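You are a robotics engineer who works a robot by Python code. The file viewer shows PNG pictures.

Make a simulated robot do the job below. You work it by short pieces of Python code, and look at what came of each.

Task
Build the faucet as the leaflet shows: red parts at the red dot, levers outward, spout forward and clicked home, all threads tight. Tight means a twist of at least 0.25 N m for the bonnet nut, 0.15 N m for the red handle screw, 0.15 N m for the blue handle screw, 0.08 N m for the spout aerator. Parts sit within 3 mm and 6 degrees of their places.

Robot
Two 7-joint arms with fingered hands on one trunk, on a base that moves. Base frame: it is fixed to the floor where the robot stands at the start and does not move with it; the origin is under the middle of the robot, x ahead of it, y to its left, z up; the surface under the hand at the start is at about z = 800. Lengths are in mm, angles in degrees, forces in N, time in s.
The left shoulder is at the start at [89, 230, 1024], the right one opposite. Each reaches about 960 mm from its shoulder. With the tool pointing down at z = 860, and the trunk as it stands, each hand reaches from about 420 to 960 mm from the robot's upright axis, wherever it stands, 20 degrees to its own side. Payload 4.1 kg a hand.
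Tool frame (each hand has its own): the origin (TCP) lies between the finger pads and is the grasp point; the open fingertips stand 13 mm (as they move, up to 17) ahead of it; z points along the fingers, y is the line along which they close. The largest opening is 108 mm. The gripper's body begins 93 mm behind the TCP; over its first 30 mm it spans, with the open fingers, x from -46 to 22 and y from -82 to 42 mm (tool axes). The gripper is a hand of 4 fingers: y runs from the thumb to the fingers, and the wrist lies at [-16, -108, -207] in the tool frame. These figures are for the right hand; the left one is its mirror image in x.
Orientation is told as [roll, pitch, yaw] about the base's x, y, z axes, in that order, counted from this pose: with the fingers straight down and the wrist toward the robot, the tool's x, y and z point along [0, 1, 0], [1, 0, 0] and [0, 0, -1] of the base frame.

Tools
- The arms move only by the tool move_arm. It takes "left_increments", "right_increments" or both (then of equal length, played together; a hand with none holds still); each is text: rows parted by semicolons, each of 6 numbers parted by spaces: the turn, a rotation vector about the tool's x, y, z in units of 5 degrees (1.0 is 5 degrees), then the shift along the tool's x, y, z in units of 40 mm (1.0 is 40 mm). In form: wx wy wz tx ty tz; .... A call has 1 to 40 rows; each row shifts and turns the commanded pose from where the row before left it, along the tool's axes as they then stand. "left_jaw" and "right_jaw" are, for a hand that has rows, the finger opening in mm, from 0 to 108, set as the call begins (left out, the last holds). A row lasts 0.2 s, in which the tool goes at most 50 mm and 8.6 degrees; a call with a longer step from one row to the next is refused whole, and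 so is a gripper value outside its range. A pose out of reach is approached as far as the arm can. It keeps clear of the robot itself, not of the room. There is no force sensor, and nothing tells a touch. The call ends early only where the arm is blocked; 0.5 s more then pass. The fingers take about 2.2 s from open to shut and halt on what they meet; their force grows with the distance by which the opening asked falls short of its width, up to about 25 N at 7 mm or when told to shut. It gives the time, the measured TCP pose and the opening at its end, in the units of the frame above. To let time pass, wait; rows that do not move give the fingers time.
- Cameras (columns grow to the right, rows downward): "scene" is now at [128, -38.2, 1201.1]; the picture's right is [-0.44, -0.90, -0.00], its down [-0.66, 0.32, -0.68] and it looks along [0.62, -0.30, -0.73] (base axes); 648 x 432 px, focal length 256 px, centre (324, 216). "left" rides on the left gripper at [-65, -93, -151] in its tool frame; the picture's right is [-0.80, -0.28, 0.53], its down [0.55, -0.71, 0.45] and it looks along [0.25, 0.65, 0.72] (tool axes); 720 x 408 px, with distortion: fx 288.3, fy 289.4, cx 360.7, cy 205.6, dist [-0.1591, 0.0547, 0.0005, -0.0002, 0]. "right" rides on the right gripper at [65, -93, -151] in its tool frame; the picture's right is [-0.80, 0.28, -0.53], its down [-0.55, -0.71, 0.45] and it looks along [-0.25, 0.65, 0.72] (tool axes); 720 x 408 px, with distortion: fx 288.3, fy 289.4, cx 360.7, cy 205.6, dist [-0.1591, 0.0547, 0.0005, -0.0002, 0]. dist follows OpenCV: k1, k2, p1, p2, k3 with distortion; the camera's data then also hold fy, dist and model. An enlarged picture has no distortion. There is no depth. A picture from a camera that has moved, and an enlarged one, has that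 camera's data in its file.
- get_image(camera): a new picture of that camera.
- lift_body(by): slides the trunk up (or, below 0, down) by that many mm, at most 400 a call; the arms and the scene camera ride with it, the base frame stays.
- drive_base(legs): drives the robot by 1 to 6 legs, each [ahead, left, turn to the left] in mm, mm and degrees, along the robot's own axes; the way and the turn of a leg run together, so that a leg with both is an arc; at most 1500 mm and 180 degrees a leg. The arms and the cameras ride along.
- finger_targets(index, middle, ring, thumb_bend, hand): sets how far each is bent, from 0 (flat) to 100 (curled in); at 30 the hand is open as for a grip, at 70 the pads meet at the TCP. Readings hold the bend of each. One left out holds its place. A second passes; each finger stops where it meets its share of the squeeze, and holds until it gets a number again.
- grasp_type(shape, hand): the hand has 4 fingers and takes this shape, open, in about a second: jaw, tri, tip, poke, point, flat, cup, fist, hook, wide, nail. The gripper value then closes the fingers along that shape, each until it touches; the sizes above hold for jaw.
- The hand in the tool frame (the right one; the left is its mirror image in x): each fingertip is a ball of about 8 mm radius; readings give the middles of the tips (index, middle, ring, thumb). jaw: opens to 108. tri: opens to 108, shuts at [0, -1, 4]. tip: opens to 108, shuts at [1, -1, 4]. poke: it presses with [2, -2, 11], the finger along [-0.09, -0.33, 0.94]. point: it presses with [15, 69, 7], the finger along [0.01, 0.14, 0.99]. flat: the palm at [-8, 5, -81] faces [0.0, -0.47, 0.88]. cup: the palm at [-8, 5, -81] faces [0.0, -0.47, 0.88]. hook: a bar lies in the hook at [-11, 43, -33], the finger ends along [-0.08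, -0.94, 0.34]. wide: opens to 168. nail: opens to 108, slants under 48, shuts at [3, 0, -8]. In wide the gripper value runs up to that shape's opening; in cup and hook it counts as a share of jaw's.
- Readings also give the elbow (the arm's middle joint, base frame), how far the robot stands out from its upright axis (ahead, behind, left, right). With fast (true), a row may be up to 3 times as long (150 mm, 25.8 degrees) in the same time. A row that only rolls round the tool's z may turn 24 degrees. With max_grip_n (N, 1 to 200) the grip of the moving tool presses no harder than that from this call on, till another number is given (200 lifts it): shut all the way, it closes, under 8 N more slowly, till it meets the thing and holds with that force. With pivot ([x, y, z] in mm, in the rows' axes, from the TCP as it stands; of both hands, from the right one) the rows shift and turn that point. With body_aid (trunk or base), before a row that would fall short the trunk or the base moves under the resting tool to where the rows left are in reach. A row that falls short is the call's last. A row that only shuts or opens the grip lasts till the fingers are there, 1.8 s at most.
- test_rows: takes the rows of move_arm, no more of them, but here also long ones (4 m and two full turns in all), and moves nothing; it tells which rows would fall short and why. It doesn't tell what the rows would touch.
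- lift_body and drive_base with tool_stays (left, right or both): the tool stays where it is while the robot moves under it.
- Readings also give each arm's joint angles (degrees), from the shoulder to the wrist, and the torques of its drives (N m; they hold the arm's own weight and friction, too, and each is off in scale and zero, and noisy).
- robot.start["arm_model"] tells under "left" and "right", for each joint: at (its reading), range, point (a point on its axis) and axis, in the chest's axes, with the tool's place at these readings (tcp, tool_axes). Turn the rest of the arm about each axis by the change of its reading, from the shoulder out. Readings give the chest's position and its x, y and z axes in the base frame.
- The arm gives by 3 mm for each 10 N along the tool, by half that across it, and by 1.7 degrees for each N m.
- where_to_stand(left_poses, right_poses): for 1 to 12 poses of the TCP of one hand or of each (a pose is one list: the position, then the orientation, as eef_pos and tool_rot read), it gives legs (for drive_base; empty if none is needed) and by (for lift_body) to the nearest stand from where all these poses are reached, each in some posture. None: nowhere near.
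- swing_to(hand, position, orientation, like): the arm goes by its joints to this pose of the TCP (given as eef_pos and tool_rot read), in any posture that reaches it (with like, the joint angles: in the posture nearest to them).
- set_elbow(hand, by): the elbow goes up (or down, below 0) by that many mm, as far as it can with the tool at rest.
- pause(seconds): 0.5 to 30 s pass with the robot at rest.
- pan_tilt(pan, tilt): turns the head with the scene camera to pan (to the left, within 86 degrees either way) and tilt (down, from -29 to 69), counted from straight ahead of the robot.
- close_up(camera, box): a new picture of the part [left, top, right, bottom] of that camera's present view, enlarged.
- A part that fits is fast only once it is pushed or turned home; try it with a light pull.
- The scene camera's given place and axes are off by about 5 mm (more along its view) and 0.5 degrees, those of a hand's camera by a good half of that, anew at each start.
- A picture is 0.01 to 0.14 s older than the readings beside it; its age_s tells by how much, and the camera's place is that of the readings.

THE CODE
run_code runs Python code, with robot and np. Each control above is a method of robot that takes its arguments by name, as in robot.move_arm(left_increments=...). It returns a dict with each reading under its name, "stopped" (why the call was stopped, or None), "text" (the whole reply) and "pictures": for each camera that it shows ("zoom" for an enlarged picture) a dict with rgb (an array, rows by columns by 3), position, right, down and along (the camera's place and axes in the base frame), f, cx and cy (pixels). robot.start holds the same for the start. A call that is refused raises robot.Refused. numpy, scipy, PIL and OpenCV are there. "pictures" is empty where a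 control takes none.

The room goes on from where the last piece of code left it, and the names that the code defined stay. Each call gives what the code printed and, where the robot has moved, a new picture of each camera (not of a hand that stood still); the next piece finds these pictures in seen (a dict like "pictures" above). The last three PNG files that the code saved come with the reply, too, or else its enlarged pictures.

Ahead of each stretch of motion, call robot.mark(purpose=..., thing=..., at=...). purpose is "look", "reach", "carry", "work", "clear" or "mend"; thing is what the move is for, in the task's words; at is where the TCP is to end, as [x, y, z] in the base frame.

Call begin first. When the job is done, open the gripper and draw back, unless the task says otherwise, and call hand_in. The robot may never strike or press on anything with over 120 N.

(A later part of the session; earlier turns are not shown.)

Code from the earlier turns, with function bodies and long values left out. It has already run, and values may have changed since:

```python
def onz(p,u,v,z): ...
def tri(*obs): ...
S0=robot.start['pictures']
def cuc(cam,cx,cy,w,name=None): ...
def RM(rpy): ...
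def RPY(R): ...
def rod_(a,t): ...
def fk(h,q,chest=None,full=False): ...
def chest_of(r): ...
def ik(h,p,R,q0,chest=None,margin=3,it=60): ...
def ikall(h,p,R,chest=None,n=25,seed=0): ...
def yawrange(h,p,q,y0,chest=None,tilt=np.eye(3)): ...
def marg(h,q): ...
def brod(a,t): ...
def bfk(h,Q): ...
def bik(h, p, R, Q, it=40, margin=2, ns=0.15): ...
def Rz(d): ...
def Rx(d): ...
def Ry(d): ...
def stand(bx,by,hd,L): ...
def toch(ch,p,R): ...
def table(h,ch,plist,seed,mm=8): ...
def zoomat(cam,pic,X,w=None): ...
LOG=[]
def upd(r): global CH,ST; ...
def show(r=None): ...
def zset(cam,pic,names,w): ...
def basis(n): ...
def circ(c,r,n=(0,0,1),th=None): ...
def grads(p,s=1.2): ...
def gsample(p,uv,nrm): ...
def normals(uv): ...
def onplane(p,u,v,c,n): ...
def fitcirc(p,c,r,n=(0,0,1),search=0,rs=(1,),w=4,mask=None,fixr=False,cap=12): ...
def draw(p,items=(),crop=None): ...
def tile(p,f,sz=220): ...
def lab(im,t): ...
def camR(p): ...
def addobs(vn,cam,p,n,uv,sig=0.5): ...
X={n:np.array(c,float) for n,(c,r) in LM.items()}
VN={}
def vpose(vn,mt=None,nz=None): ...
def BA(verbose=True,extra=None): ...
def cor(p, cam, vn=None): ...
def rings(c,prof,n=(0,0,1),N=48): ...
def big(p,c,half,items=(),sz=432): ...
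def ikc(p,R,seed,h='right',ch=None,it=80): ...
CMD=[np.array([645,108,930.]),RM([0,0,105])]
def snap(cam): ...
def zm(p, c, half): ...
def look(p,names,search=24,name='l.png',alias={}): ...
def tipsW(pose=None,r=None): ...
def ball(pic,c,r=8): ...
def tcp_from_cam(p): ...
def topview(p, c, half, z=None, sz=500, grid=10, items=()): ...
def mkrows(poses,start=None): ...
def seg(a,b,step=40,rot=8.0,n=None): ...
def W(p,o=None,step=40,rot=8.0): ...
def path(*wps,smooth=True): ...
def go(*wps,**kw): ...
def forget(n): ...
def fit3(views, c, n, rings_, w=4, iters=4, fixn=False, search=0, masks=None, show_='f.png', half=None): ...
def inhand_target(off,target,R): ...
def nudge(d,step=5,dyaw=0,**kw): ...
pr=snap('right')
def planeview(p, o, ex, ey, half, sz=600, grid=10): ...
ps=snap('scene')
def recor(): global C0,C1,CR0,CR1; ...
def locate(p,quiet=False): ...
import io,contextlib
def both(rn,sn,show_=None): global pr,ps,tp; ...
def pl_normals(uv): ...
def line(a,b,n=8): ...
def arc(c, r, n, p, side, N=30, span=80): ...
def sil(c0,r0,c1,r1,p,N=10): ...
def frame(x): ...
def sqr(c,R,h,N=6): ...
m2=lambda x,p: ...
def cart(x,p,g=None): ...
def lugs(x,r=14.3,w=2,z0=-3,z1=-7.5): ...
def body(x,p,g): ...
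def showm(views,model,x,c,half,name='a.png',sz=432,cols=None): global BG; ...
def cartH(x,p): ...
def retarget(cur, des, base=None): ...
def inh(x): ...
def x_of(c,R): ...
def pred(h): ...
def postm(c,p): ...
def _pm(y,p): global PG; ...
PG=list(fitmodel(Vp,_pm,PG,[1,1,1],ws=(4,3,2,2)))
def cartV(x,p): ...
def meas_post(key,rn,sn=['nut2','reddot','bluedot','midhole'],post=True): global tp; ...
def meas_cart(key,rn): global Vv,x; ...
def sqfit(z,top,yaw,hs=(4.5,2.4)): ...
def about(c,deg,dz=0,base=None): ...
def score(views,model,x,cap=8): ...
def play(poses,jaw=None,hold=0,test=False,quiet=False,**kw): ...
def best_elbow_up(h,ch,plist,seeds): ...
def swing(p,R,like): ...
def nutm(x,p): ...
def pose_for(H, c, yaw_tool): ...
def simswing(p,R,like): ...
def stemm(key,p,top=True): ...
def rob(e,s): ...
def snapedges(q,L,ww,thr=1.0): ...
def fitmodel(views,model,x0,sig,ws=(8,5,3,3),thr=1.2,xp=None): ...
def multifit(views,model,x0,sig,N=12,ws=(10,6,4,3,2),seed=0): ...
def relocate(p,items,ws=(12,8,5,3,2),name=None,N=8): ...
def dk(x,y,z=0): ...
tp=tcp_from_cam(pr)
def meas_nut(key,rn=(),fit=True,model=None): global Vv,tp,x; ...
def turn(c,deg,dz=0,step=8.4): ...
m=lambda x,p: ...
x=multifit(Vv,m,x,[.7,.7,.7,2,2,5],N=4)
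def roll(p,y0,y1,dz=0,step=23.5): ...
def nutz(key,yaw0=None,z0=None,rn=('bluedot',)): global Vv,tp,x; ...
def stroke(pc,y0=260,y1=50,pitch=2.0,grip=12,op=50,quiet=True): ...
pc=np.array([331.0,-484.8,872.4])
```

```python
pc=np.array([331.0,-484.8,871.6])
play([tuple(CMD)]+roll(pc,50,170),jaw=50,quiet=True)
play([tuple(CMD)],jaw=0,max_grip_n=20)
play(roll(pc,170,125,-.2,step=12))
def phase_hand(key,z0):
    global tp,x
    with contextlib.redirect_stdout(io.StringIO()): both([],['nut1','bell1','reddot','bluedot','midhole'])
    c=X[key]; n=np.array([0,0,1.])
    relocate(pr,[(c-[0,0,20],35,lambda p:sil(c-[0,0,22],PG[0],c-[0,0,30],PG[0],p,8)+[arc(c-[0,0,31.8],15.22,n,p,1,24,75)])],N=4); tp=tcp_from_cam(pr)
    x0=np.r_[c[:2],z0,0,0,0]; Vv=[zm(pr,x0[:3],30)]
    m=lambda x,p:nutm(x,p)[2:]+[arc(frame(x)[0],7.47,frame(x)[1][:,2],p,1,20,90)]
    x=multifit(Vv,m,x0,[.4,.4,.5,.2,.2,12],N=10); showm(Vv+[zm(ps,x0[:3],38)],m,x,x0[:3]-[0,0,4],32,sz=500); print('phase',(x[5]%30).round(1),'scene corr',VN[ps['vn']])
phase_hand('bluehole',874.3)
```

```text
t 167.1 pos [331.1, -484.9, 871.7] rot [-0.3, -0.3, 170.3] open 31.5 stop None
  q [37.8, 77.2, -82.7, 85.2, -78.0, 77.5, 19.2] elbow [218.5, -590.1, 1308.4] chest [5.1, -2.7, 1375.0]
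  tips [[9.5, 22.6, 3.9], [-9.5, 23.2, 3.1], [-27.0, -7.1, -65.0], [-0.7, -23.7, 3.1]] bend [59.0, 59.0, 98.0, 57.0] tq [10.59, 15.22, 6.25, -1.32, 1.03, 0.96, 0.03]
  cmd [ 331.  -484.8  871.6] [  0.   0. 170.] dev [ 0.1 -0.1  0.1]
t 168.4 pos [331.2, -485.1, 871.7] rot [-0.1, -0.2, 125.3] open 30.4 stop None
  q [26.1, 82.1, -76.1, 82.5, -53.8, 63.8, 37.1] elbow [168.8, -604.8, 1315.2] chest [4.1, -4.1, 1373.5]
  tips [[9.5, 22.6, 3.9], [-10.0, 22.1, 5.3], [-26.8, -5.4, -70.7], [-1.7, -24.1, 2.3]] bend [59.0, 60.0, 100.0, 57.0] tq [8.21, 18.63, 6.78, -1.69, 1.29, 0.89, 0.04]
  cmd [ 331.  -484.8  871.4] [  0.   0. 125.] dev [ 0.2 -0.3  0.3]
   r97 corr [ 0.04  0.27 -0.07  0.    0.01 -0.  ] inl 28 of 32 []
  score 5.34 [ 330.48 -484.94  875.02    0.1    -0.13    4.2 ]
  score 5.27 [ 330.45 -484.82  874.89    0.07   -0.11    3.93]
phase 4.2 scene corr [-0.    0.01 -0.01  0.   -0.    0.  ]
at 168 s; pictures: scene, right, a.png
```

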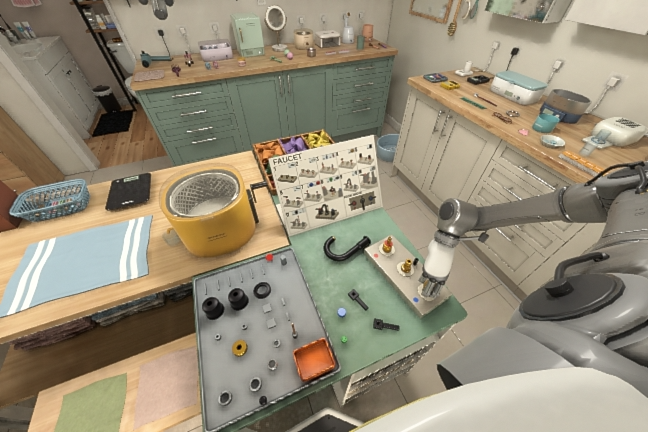

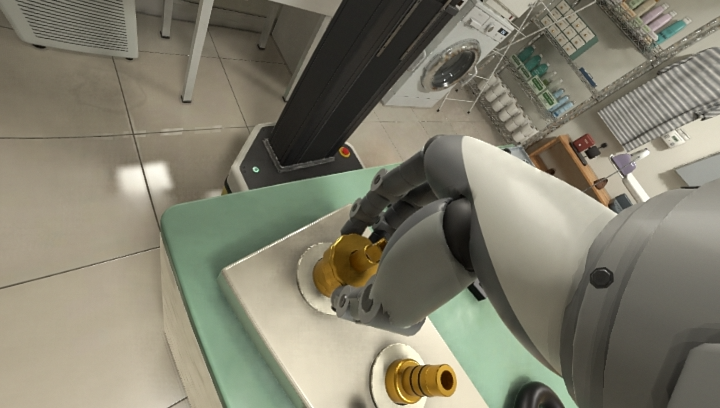

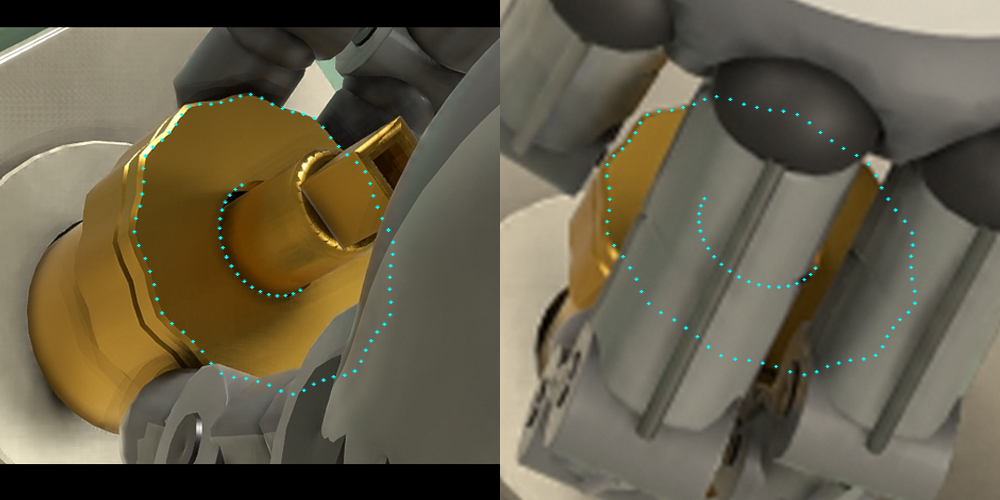

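```python
play(roll(CMD[0],125,85,-.17,step=10))
phase_hand('bluehole',874.3)
```

```text
t 169.8 pos [331.3, -485.4, 871.6] rot [0.3, 0.0, 84.9] open 30.2 stop None
  q [11.7, 87.5, -69.8, 90.0, -31.7, 41.5, 50.5] elbow [116.6, -618.7, 1336.2] chest [5.6, -3.0, 1373.2]
  tips [[9.5, 22.6, 3.9], [-10.0, 22.1, 5.3], [-26.8, -5.4, -70.7], [-1.7, -24.1, 2.3]] bend [59.0, 60.0, 100.0, 57.0] tq [4.84, 19.14, 6.04, -0.19, 0.86, 1.12, 0.11]
  cmd [ 331.   -484.8   871.23] [ 0.  0. 85.] dev [ 0.3  -0.6   0.37]
   r99 corr [ 0.27  1.01  0.36  0.02  0.02 -0.  ] inl 30 of 34 []
  score 5.42 [ 330.99 -485.03  874.35    0.08   -0.02   -5.57]
  score 5.42 [ 330.97 -485.09  874.42    0.08   -0.03   -5.42]
phase 24.4 scene corr [-0.01  0.02  0.06  0.   -0.01 -0.  ]
at 170 s; pictures: scene, right, a.png
```

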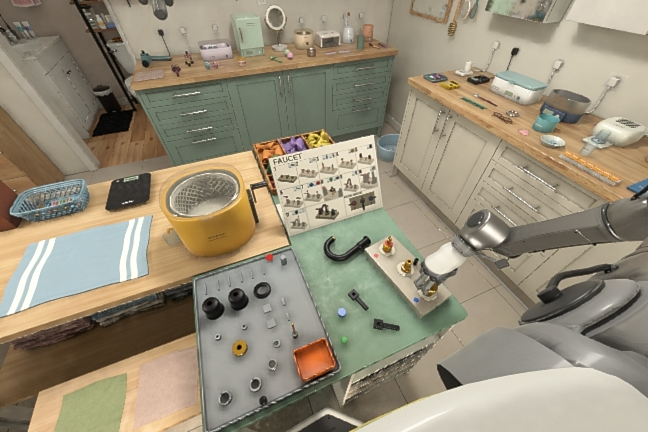

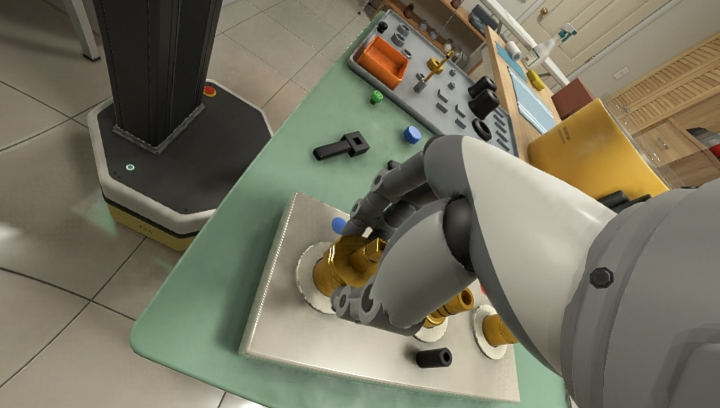

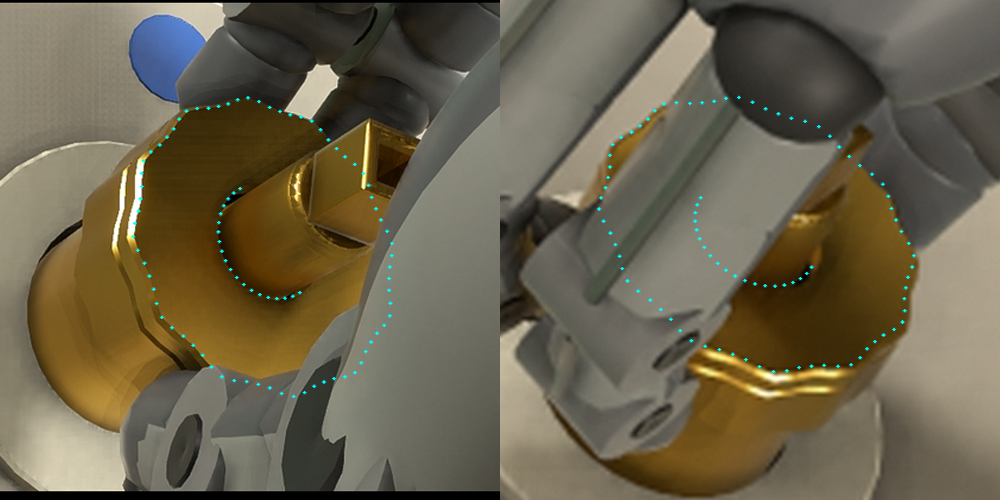

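```python
play(roll(CMD[0],85,45,-.17,step=10))
nutz('bluehole',z0=874.1)
```

```text
t 171.1 pos [330.7, -485.4, 871.3] rot [0.1, -0.3, 45.1] open 29.6 stop None
  q [-13.1, 88.3, -50.2, 104.7, -5.5, 11.5, 52.4] elbow [50.8, -619.3, 1337.8] chest [5.1, -4.1, 1373.7]
  tips [[9.5, 22.6, 3.9], [-8.9, 22.1, 4.2], [-26.8, -5.4, -70.7], [-2.5, -25.2, 3.4]] bend [59.0, 60.0, 100.0, 57.0] tq [2.59, 17.21, 5.57, 1.15, 0.13, 1.17, 0.17]
  cmd [ 331.   -484.8   871.06] [ 0.  0. 45.] dev [-0.3  -0.6   0.24]
   r101 corr [ 0.93 -0.59  0.34 -0.01  0.03 -0.01] inl 21 of 30 ['bluedot']
tcp-cmd [-0.62 -0.79 -0.41]
  score 6.49 [ 330.47 -485.1   874.03   -0.02    0.     14.55]
  score 6.47 [ 330.46 -485.06  874.08   -0.15   -0.01  -14.12]
nut top z 874.03 lobe phase 14.6
at 171 s; pictures: scene, right, a.png
```

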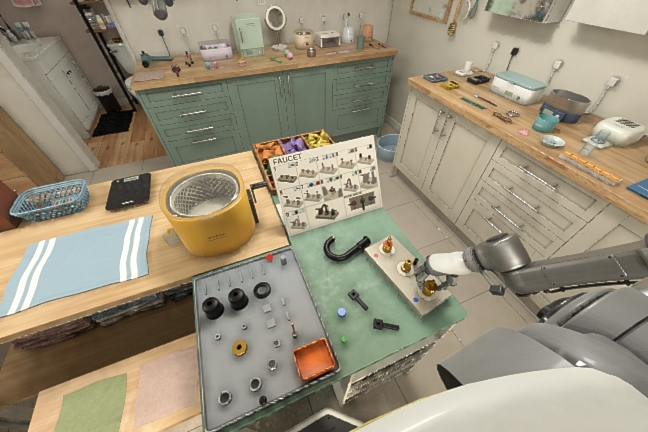

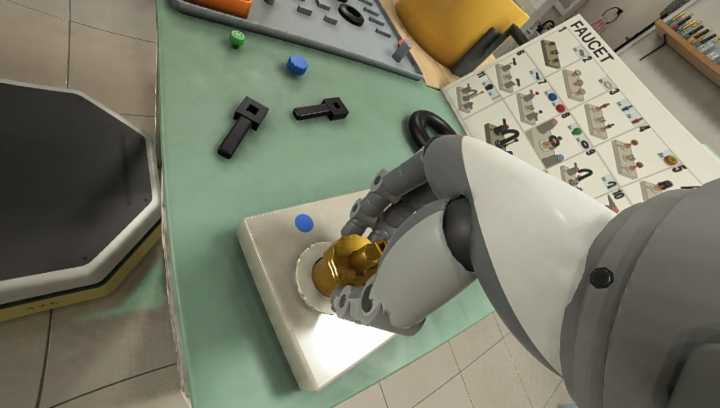

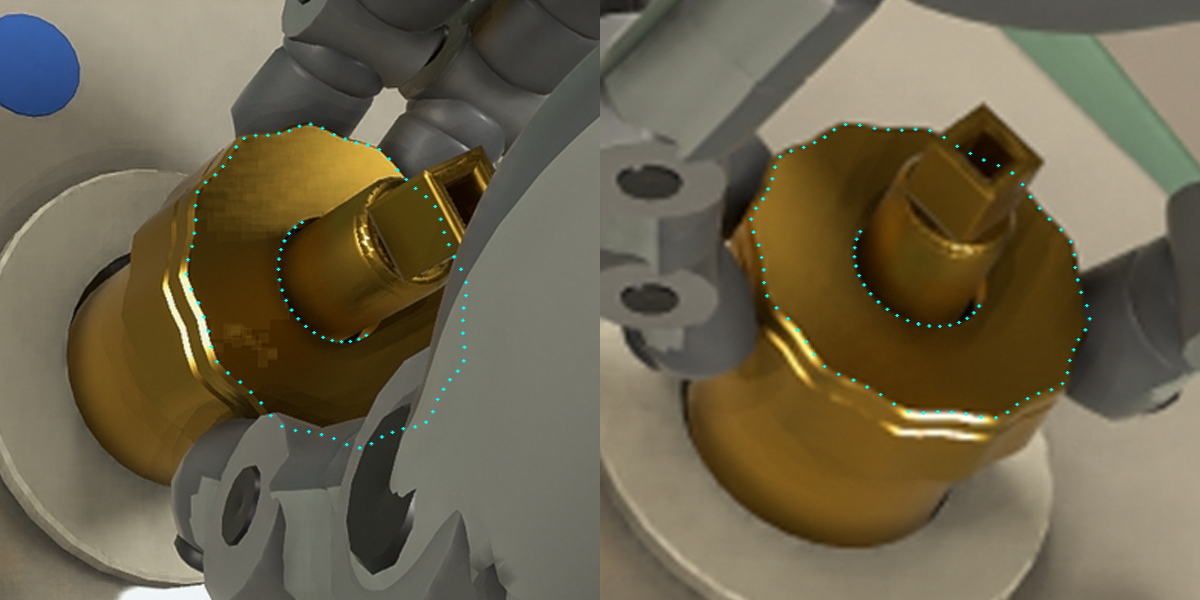

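```python
pc=np.array([331.0,-484.8,871.1])
play([tuple(CMD)]+roll(pc,45,165),jaw=50,quiet=True)
play([tuple(CMD)]+roll(pc,165,125,-.17,step=10),jaw=0,max_grip_n=20)
phase_hand('bluehole',874.0)
```

```text
t 176.3 pos [331.1, -484.9, 871.4] rot [0.4, -0.2, 125.2] open 30.3 stop None
  q [27.8, 82.2, -78.5, 82.5, -53.0, 63.5, 37.1] elbow [173.0, -607.9, 1316.2] chest [4.7, -3.4, 1373.7]
  tips [[10.4, 21.5, 4.0], [-9.2, 22.3, 3.8], [-26.8, -5.7, -70.6], [-2.2, -25.0, 2.3]] bend [59.0, 59.0, 100.0, 58.0] tq [9.08, 16.85, 7.53, -1.09, 1.53, 0.22, -0.07]
  cmd [ 331.   -484.8   870.93] [  0.   0. 125.] dev [ 0.1  -0.1   0.47]
   r103 corr [ 0.15 -0.64 -0.48 -0.01 -0.02  0.  ] inl 28 of 31 []
  score 5.42 [ 330.55 -484.88  874.12    0.02    0.01    7.87]
  score 5.27 [ 330.52 -485.01  874.23    0.04   -0.      8.29]
phase 7.9 scene corr [ 0.02 -0.02 -0.01  0.    0.   -0.  ]
at 176 s; pictures: scene, right, a.png
```

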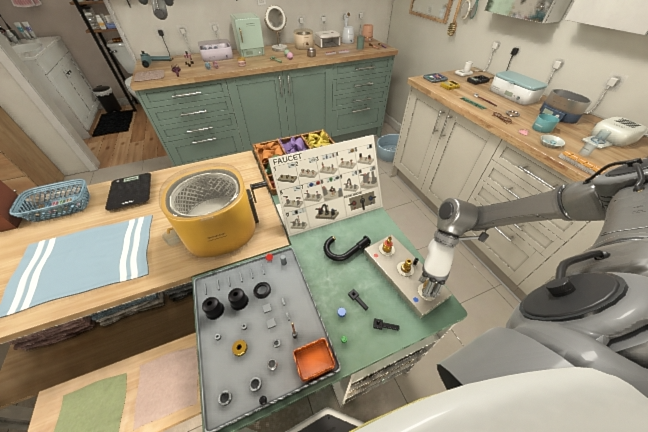

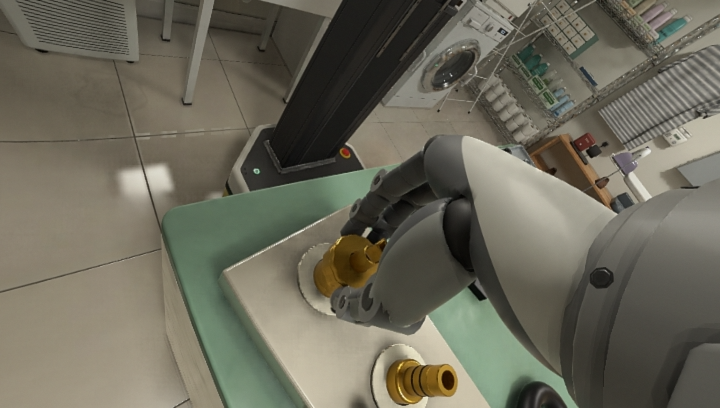

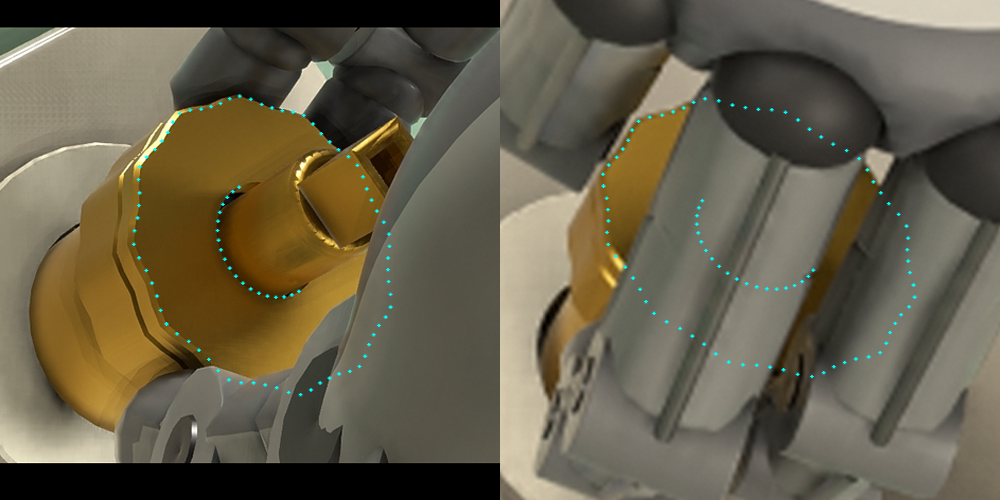

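```python
play(roll(CMD[0],125,85,-.15,step=10))
phase_hand('bluehole',873.8)
```

```text
t 177.6 pos [329.5, -485.7, 871.7] rot [0.2, 0.2, 85.6] open 28.2 stop None
  q [13.6, 87.9, -72.2, 90.3, -31.1, 41.2, 49.6] elbow [121.3, -618.1, 1335.9] chest [5.2, -3.9, 1374.2]
  tips [[11.7, 21.4, 3.5], [-10.1, 21.4, 4.3], [-26.8, -5.7, -70.6], [-2.2, -23.7, 3.2]] bend [60.0, 60.0, 100.0, 58.0] tq [7.57, 18.03, 8.51, -1.62, 1.81, -0.12, 0.25]
  cmd [ 331.   -484.8   870.78] [ 0.  0. 85.] dev [-1.5  -0.9   0.92]
   r105 corr [ 1.79 -0.3   0.33 -0.03  0.04 -0.01] inl 35 of 39 []
  score 5.54 [ 331.27 -485.54  874.17    0.12   -0.04  -14.63]
  score 5.41 [ 331.29 -485.71  874.39    0.03   -0.08  -15.38]
phase 15.4 scene corr [-0.04  0.02  0.11  0.01  0.    0.  ]
at 178 s; pictures: scene, right, a.png
```

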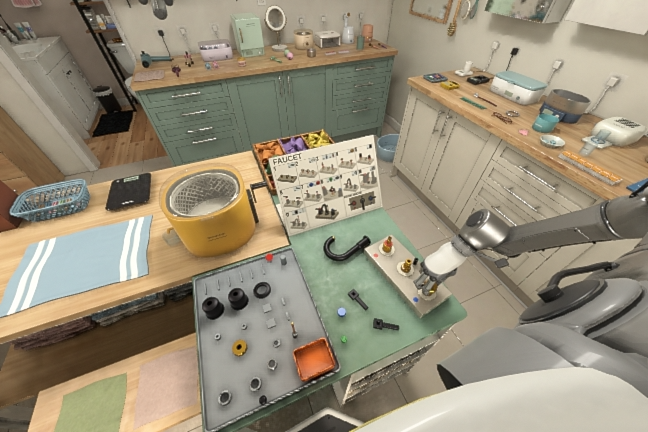

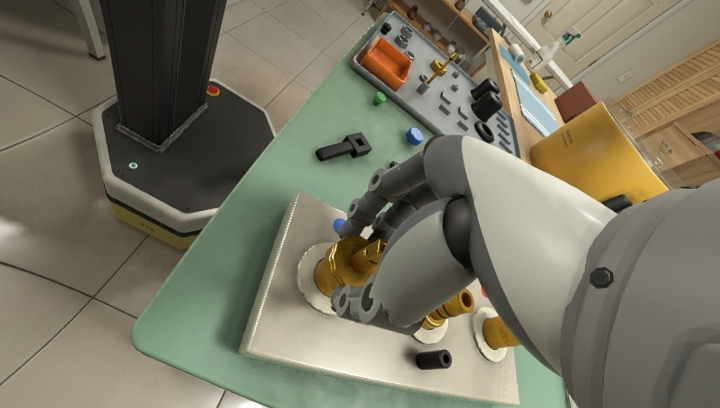

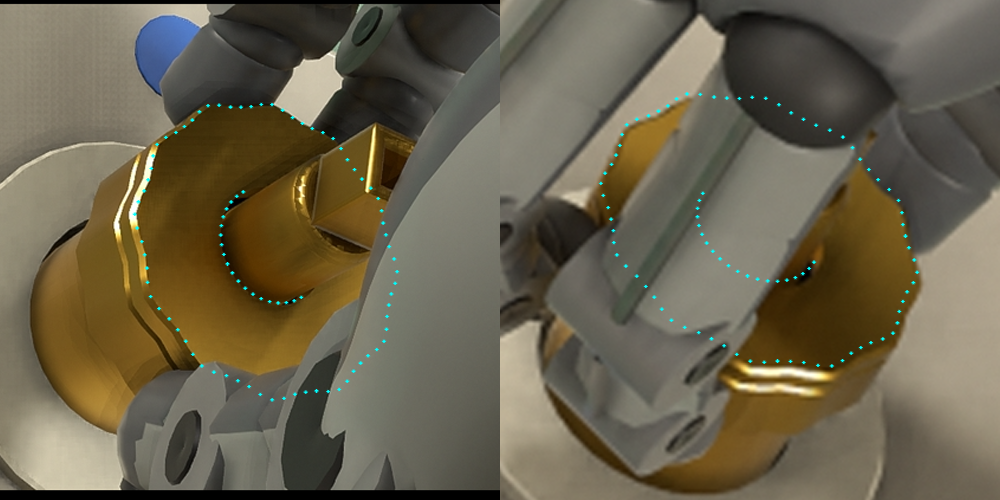

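```python
def wrench(r1,r0):
    # what the hand exerts at the TCP: force (N), moment (N m), from the torque difference of two readings at one pose
    p,R,P,Ax=fk('right',r1['right_joint angles'],chest_of(r1),True)
    J=np.vstack([np.cross(Ax,p-P).T/1000,Ax.T]); d=np.array(r1['right_joint torques'])-np.array(r0['right_joint torques'])
    sg=np.array([.7,.7,.5,.4,.1,.1,.035]); A=np.vstack([J.T/sg[:,None],np.diag(1/np.array([20,20,20,.4,.4,2]))]); b=np.r_[d/sg,np.zeros(6)]
    w=np.linalg.lstsq(A,b,rcond=None)[0]; return w,np.sqrt(np.diag(np.linalg.inv(A.T@A)))
r0=[l for l in LOG if abs(l['time_s']-169.8)<.11][0]
print(wrench(ST,r0))
look(ps,['reddot','midhole','guidehole','bell1','nut1'],name=None,search=12)
```

```text
(array([ 6.53, -0.54, -2.83,  0.24,  0.2 , -0.36]), array([1.23, 0.89, 1.44, 0.25, 0.3 , 0.17]))
reddot off [ 0.06 -0.11] True
midhole off [ 0.03 -0.17] True
guidehole off [-0.01 -0.12] True
bell1 off [ 0.   -0.01] True
nut1 off [-0.04  0.11] True
at 178 s; pictures: 909_zoom.png, 910_zoom.png, 911_zoom.png
```

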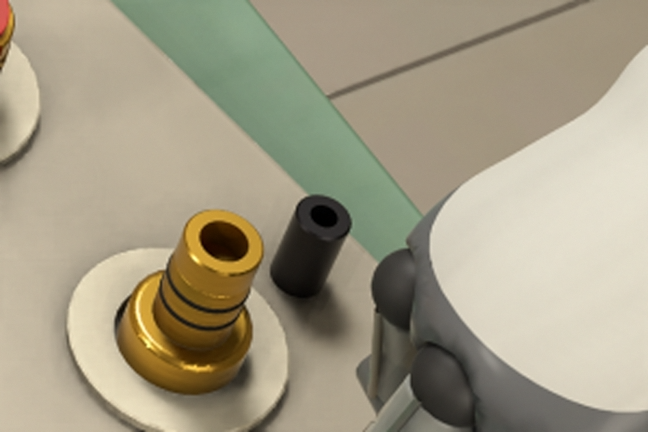

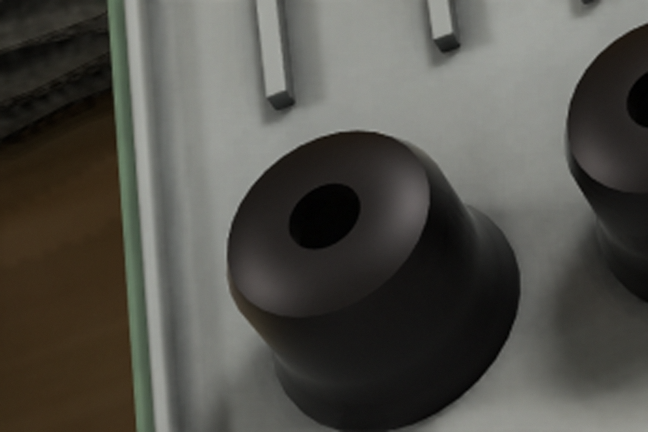

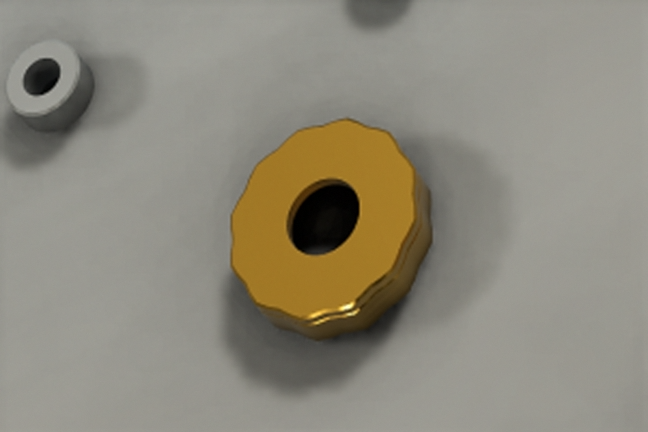

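```python
play([tuple(CMD)]+roll(CMD[0],85,60,0,step=6.3),jaw=0,max_grip_n=200)
nutz('bluehole',z0=873.8)
print(VN[ps['vn']])
```

```text
t 179.1 pos [335.5, -488.1, 873.0] rot [0.0, 0.0, 60.8] open 25.7 stop None
  q [0.6, 90.1, -63.6, 99.0, -13.9, 23.3, 51.3] elbow [86.5, -623.4, 1346.3] chest [6.2, -3.2, 1373.2]
  tips [[10.9, 22.9, 3.5], [-10.4, 19.0, 3.4], [-26.8, -5.7, -70.6], [-2.2, -23.7, 3.2]] bend [59.0, 62.0, 100.0, 58.0] tq [-0.69, 17.14, 1.64, 1.05, 0.29, 1.96, 0.78]
  cmd [ 331.   -484.8   870.78] [ 0.  0. 60.] dev [ 4.5  -3.3   2.22]
   r107 corr [-0.87  0.85 -0.13  0.03 -0.03  0.  ] inl 27 of 35 ['bluedot']
tcp-cmd [ 3.84 -1.87 -0.34]
  score 6.53 [ 330.4  -485.09  873.83    0.11   -0.02    7.15]
  score 6.52 [ 330.38 -485.11  873.96    0.05   -0.02    8.84]
nut top z 873.83 lobe phase 7.2
[ 0.05 -0.01 -0.01  0.   -0.    0.  ]
at 179 s; pictures: scene, right, a.png
```

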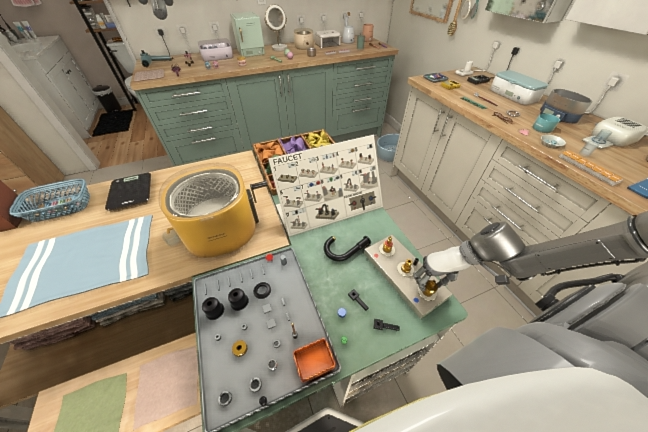

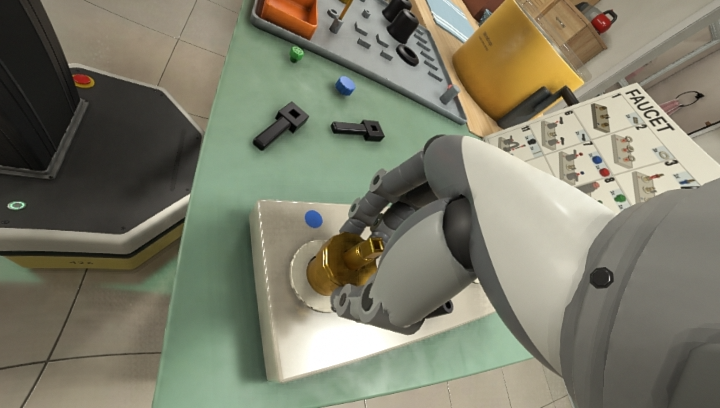

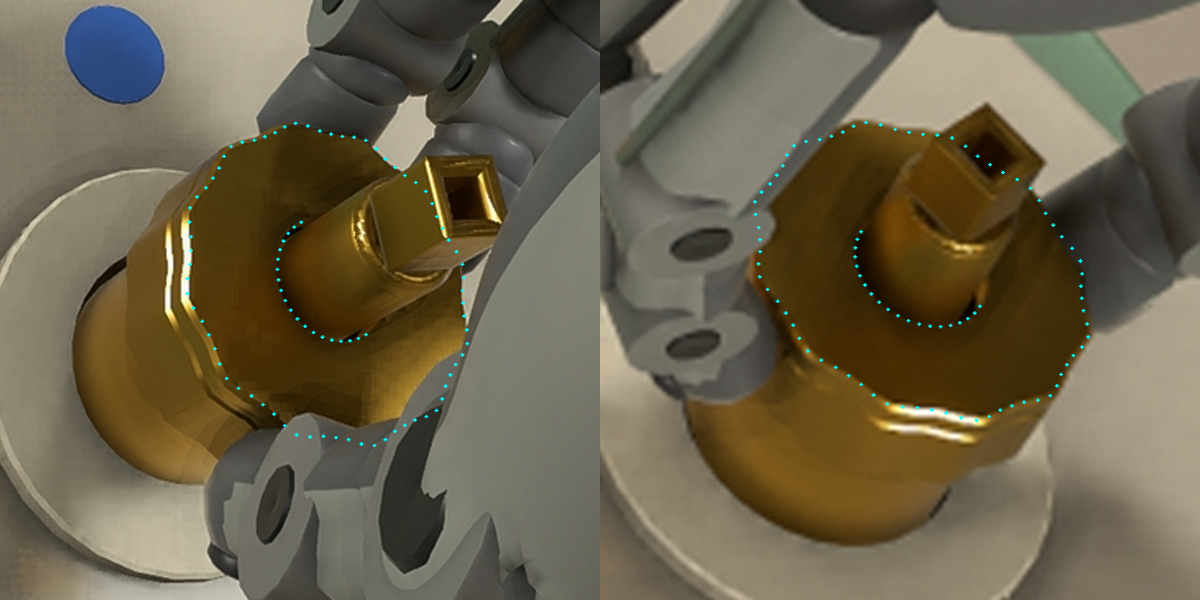

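```python
recor(); Sc0=cor(S0['scene'],'scene','s0')
for n,(u,v) in dict(h1=(152,260),h2=(197,247),h3=(246,270),h4=(204,327),h5=(147,349),aer=(237,297),knob=(213,352)).items(): print(n,onz(Sc0,u,v,815))
robot.mark(purpose='clear',thing='bonnet nut',at=[331,-485,930])
play([tuple(CMD)]+path(W(CMD[0]+[0,0,20],62,step=20),W(CMD[0]+[0,0,60],72,step=40)),jaw=52,quiet=True)
robot.mark(purpose='reach',thing='bonnet nut',at=[432,82,818])
n1=X['nut1']
P_=path(W([345,-420,945],82,step=40),W([430,30,940],115,step=48),W([n1[0],n1[1],885],118,step=40),W([n1[0]+.3,n1[1]+.5,838],118,step=24))
play(P_,test=True); play(P_)
both(['nut1','bell1','bell2'],['bell1','bell2','reddot','bluedot','midhole']); print(tp[1].T@(n1-tp[0]))
```

```text
h1 [492.19 131.12 815.  ]
h2 [487.07  55.95 815.  ]
h3 [399.63 -13.11 815.  ]
h4 [332.19  65.52 815.  ]
h5 [335.77 140.53 815.  ]
aer [357.46  11.81 815.  ]
knob [292.17  59.36 815.  ]
every row is in reach
right fingertips at the last pose, as now bent (base frame): [[408.0, 108.0, 835.0], [424.0, 117.0, 834.0], [459.0, 89.0, 899.0], [450.0, 54.0, 836.0]]
t 185.6 pos [431.9, 83.6, 840.2] rot [0.2, 0.1, 118.1] open 52.4 stop None
  q [55.6, 21.7, -88.8, 73.1, -76.4, 44.1, 106.4] elbow [407.1, -297.0, 1175.4] chest [6.2, -1.0, 1372.8]
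  tips [[9.7, 34.3, 3.7], [-9.0, 33.8, 4.7], [-27.8, -7.1, -59.9], [-3.0, -33.8, 3.7]] bend [50.0, 51.0, 95.0, 50.0] tq [16.95, 0.84, 8.42, 1.78, 1.44, -0.05, -0.05]
  cmd [432.83  82.26 838.  ] [  0.   0. 118.] dev [-0.93  1.34  2.2 ]
   r109 corr [ 0.27 -0.08  0.27 -0.01  0.   -0.03] used ['nut1', 'bell1'] bad []
   s110 corr [ 0.08 -0.02 -0.06  0.01 -0.    0.01] used ['bell1', 'reddot', 'bluedot'] bad []
tcp by cam [431.82  81.92 839.34] [  0.23  -0.02 118.06] vs cmd [-1.01 -0.34  1.34]
[-0.63 -0.48 20.13]
at 186 s; pictures: scene, right, 934_zoom.png, 935_zoom.png, 936_zoom.png
```

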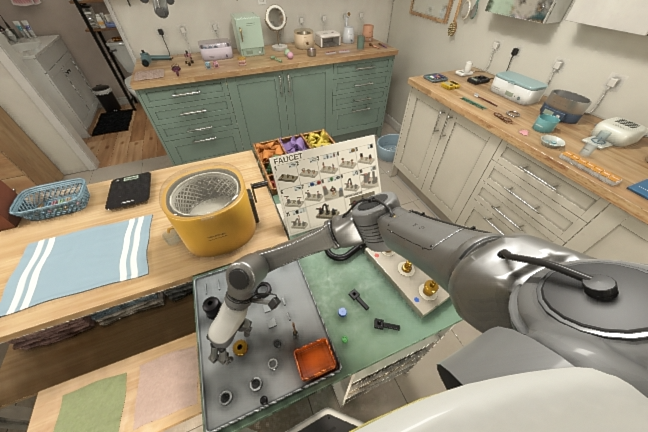

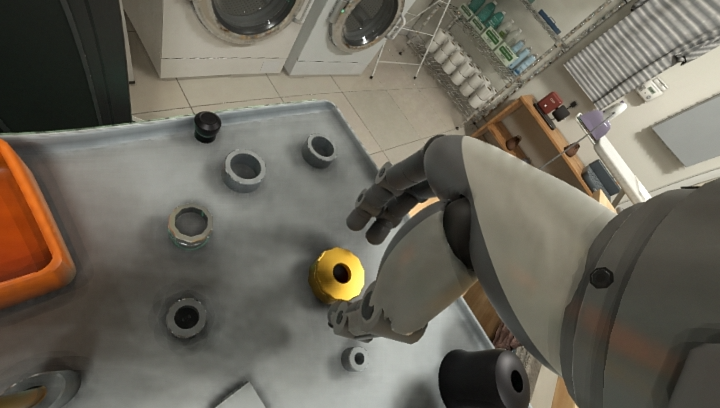

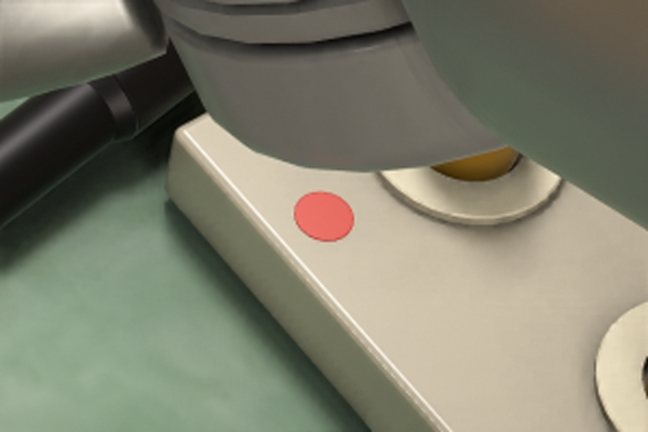

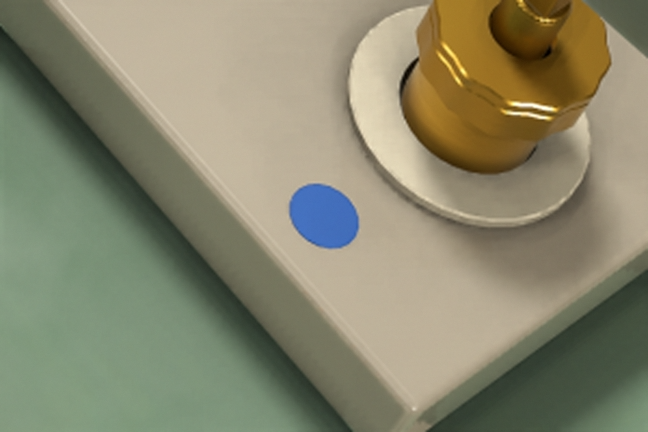

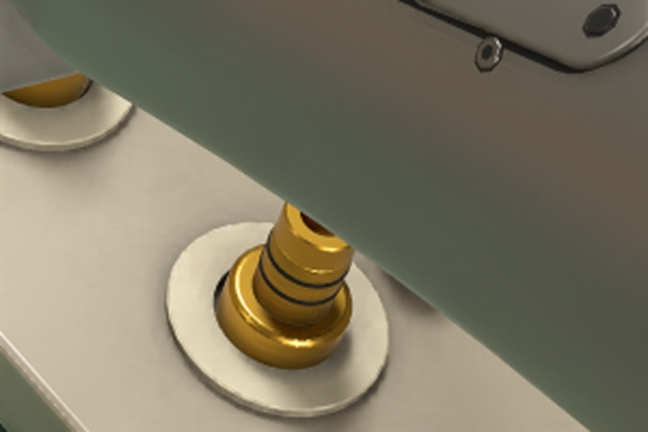

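```python
AE1=zm(pr,[357,12,812],22); KN1=zm(pr,[292,59,815],22); AE2=zm(ps,[357,12,812],22); KN2=zm(ps,[292,59,815],22)
d=tp[1]@[-0.6,-0.3,0]; nudge([d[0],d[1],817.6-tp[0][2]],step=7.5,quiet=True)
play([],jaw=0,hold=1,max_grip_n=12,quiet=True)
forget('nut1')
robot.mark(purpose='carry',thing='bonnet nut',at=[520,-466,915])
go(W(CMD[0]+[0,0,14],step=7),W(CMD[0]+[8,-4,50],step=20))
both(['bell1','bell2'],['bell1','bell2','reddot','bluedot'])
x0=x_of(tp[0]+tp[1]@[0.3,0,-1.3],Rz(2)); Vv=[zm(pr,x0[:3],32),zm(ps,x0[:3],32)]
x=multifit(Vv,nutm,x0,np.array([1,1,1,2,2,6]),N=10); showm(Vv,nutm,x,x[:3],30,sz=600); H=inh(x); print(H[0],H[1][:,2])
```

```text
t 189.2 pos [440.2, 78.6, 867.6] rot [0.1, 0.1, 118.1] open 30.5 stop None
  q [58.0, 23.8, -88.1, 76.3, -75.9, 45.3, 108.5] elbow [414.0, -308.9, 1191.2] chest [6.9, 0.6, 1371.6]
  tips [[9.5, 22.3, 4.1], [-10.0, 21.3, 4.1], [-27.0, -5.2, -70.6], [-2.1, -25.7, 3.3]] bend [59.0, 60.0, 100.0, 57.0] tq [18.25, 1.91, 9.01, 1.78, 1.54, -0.06, -0.01]
  cmd [441.5   78.28 866.26] [  0.   0. 118.] dev [-1.3   0.32  1.34]
   r111 corr [-0.22 -0.06 -0.26  0.   -0.01  0.  ] used ['bell1'] bad []
   s112 corr [ 0.01  0.01  0.    0.01 -0.    0.  ] used ['bell1', 'reddot', 'bluedot'] bad []
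tcp by cam [439.96  76.71 868.06] [  0.27   0.11 118.14] vs cmd [-1.54 -1.56  1.81]
  score 6.88 [440.58  76.94 869.28  -2.57   0.84   3.84]
  score 6.88 [440.57  76.93 869.3   -2.59   0.81   3.94]
[-0.65 -0.09 -1.22] [ 0.04  0.03 -1.  ]
at 189 s; pictures: scene, right, a.png
```

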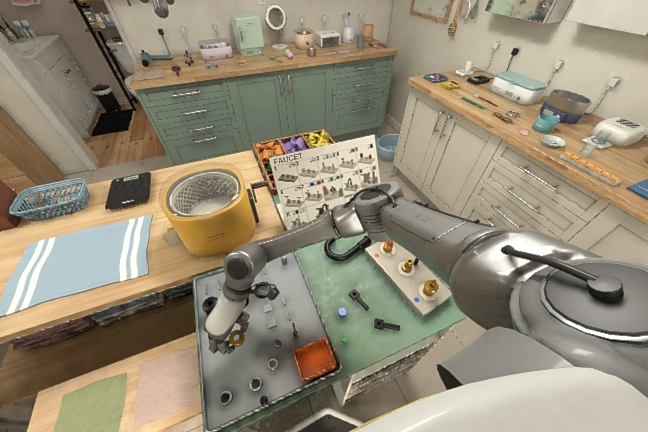

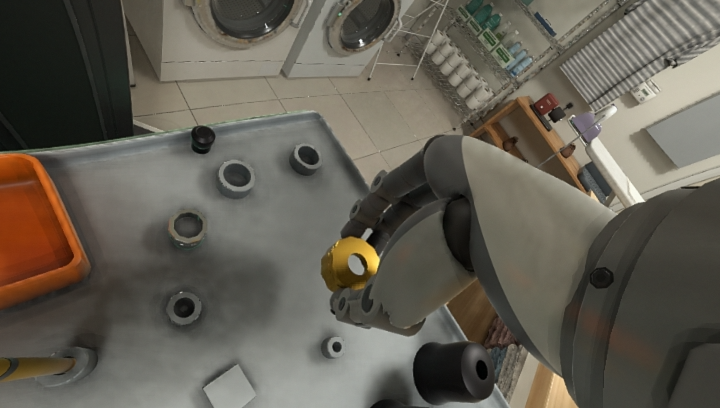

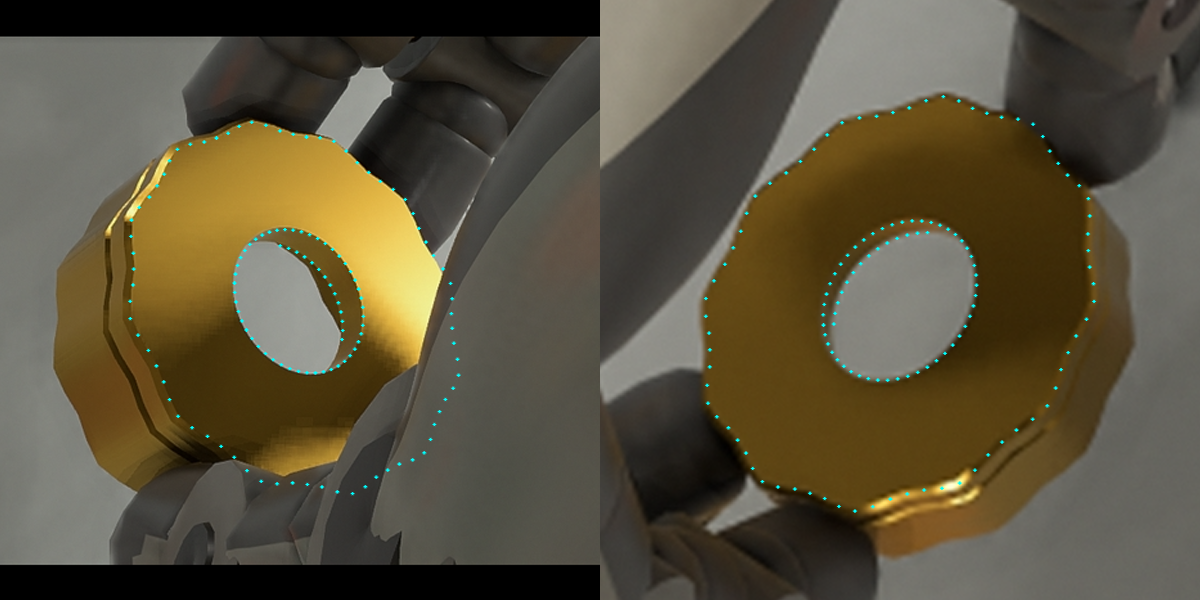

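```python
p_,R_=pose_for(H,X['redhole']+[0.5,0.8,34.3+16+6],260)
P_=path(W([465,50,930],132,step=40),W([505,-200,950],190,step=40),W(p_+[-3,25,22],Rz(-10)@R_,step=40),W(p_,R_,step=18))
play(P_,test=True); play(P_)
with contextlib.redirect_stdout(io.StringIO()): both(['reddot'],['bell1','bell2','reddot','bluedot','midhole'])
relocate(pr,[(X['redhole']-[0,0,10],35,lambda p:stemm('redhole',p))],name='b.png'); tp=tcp_from_cam(pr); print(tp[0]-CMD[0])
x0=pred(H); print(x0,X['redhole']); Vv=[zm(pr,x0[:3],42),zm(ps,x0[:3],42)]
x=multifit(Vv[:1],nutm,x0,[.7,.7,.4,2,2,4],N=6)
showm(Vv,nutm,x,x0[:3]-[0,0,12],42,sz=600); print(inh(x)[0],x[:3]-X['redhole'])
```

```text
every row is in reach
right fingertips at the last pose, as now bent (base frame): [[527.0, -489.0, 920.0], [507.0, -485.0, 919.0], [492.0, -453.0, 992.0], [523.0, -440.0, 919.0]]
t 194.4 pos [521.4, -464.7, 921.6] rot [1.9, -1.8, -99.9] open 32.7 stop None
  q [70.8, 64.4, -106.1, 90.0, -115.6, 79.9, -27.8] elbow [354.3, -511.7, 1368.5] chest [5.1, -1.9, 1374.1]
  tips [[9.5, 22.3, 4.1], [-9.8, 21.9, 4.2], [-27.4, -5.0, -71.1], [-2.1, -25.7, 3.3]] bend [59.0, 60.0, 100.0, 56.0] tq [16.52, 8.27, 6.52, -2.15, 0.24, 0.8, 0.04]
  cmd [ 520.79 -465.85  922.14] [   2.14   -1.84 -100.03] dev [ 0.61  1.15 -0.54]
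   r113 corr [ 0.82 -0.68 -0.35  0.03 -0.01  0.02] inl 40 of 60 ['reddot']
[0.64 0.88 0.37]
[ 520.77 -464.72  923.71    0.08   -0.12  145.81] [ 519.63 -466.4   867.04]
  score 6.65 [ 521.18 -464.9   923.88   -1.22   -0.27  146.85]
  score 6.64 [ 521.2  -464.87  923.92   -1.24   -0.36  146.6 ]
[-0.2   0.01 -1.37] [ 1.55  1.5  56.84]
at 194 s; pictures: scene, right, b.png, a.png
```

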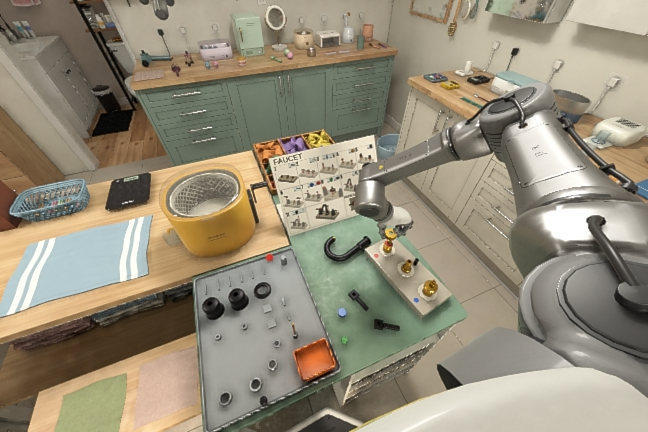

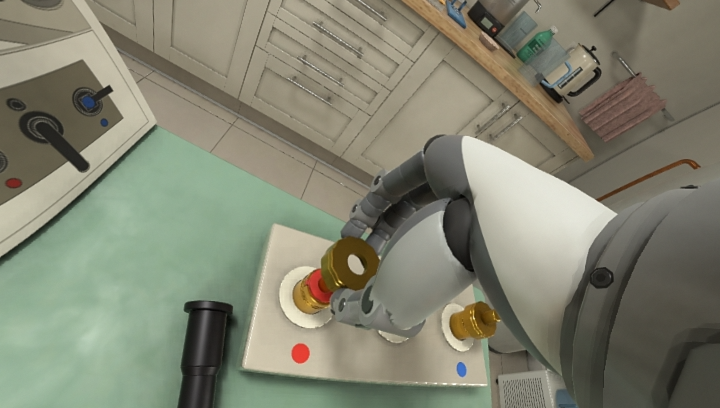

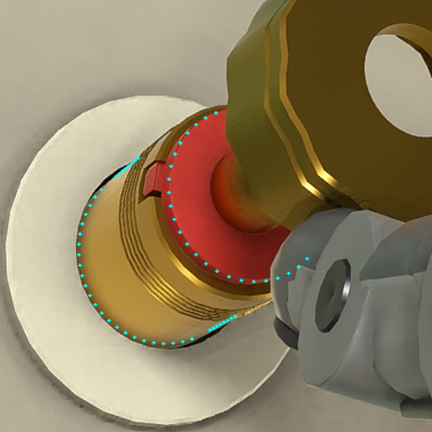

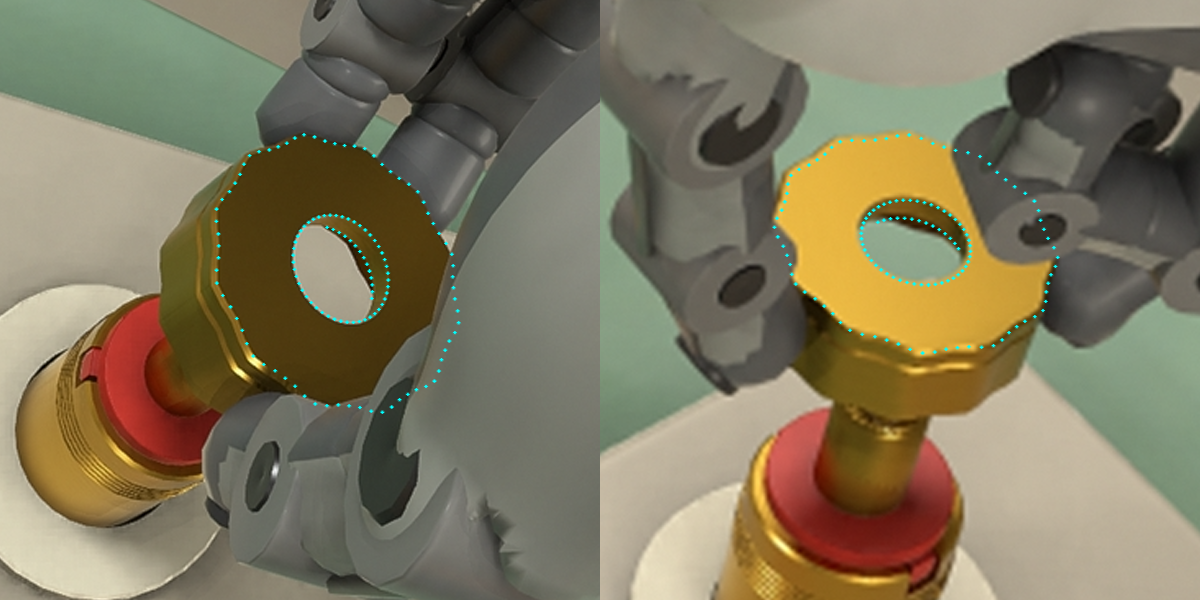

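```python
x=multifit(Vv,nutm,x,[.7,.7,.7,2,2,4],N=4); H=inh(x); print(H[0])
c,R=frame(x)
p_,R_=retarget((c,R),(np.r_[X['redhole'][:2],912],Rz(x[5])))
go(W(p_,R_,step=6),W(p_+[0,0,-27],step=5.4),quiet=True)
robot.mark(purpose='work',thing='bonnet nut',at=[520,-466,875])
go(W(CMD[0]+[0,0,-8.3],step=2.1))
nutz('redhole',z0=878.6,rn=['reddot'])
```

```text
score 6.81 [ 521.47 -464.51  924.39   -2.23   -0.24  147.65]
  score 6.79 [ 521.45 -464.51  924.4    -2.05   -0.18  147.35]
[ 0.03 -0.4  -1.89]
t 197.8 pos [518.1, -467.1, 875.5] rot [0.0, -2.5, -99.9] open 31.7 stop None
  q [66.6, 59.8, -106.3, 83.0, -115.8, 77.5, -29.4] elbow [365.2, -497.3, 1335.1] chest [5.0, -1.5, 1374.2]
  tips [[10.1, 21.6, 4.6], [-8.7, 22.1, 4.4], [-27.4, -5.0, -71.1], [-2.1, -25.7, 3.3]] bend [59.0, 60.0, 100.0, 56.0] tq [15.44, 8.09, 5.4, -1.67, 0.71, 0.48, -0.13]
  cmd [ 518.86 -467.74  874.49] [ -0.02  -2.46 -99.95] dev [-0.76  0.64  1.01]
   r115 corr [-0.45  0.63 -0.05 -0.02  0.01  0.01] inl 21 of 31 ['reddot']
tcp-cmd [-0.08  0.68  1.01]
  score 6.46 [ 519.63 -466.5   878.17   -0.13   -0.11   -1.47]
  score 6.45 [ 519.59 -466.49  878.18   -0.04   -0.05   -1.85]
nut top z 878.17 lobe phase 28.5
at 198 s; pictures: scene, right, a.png
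```

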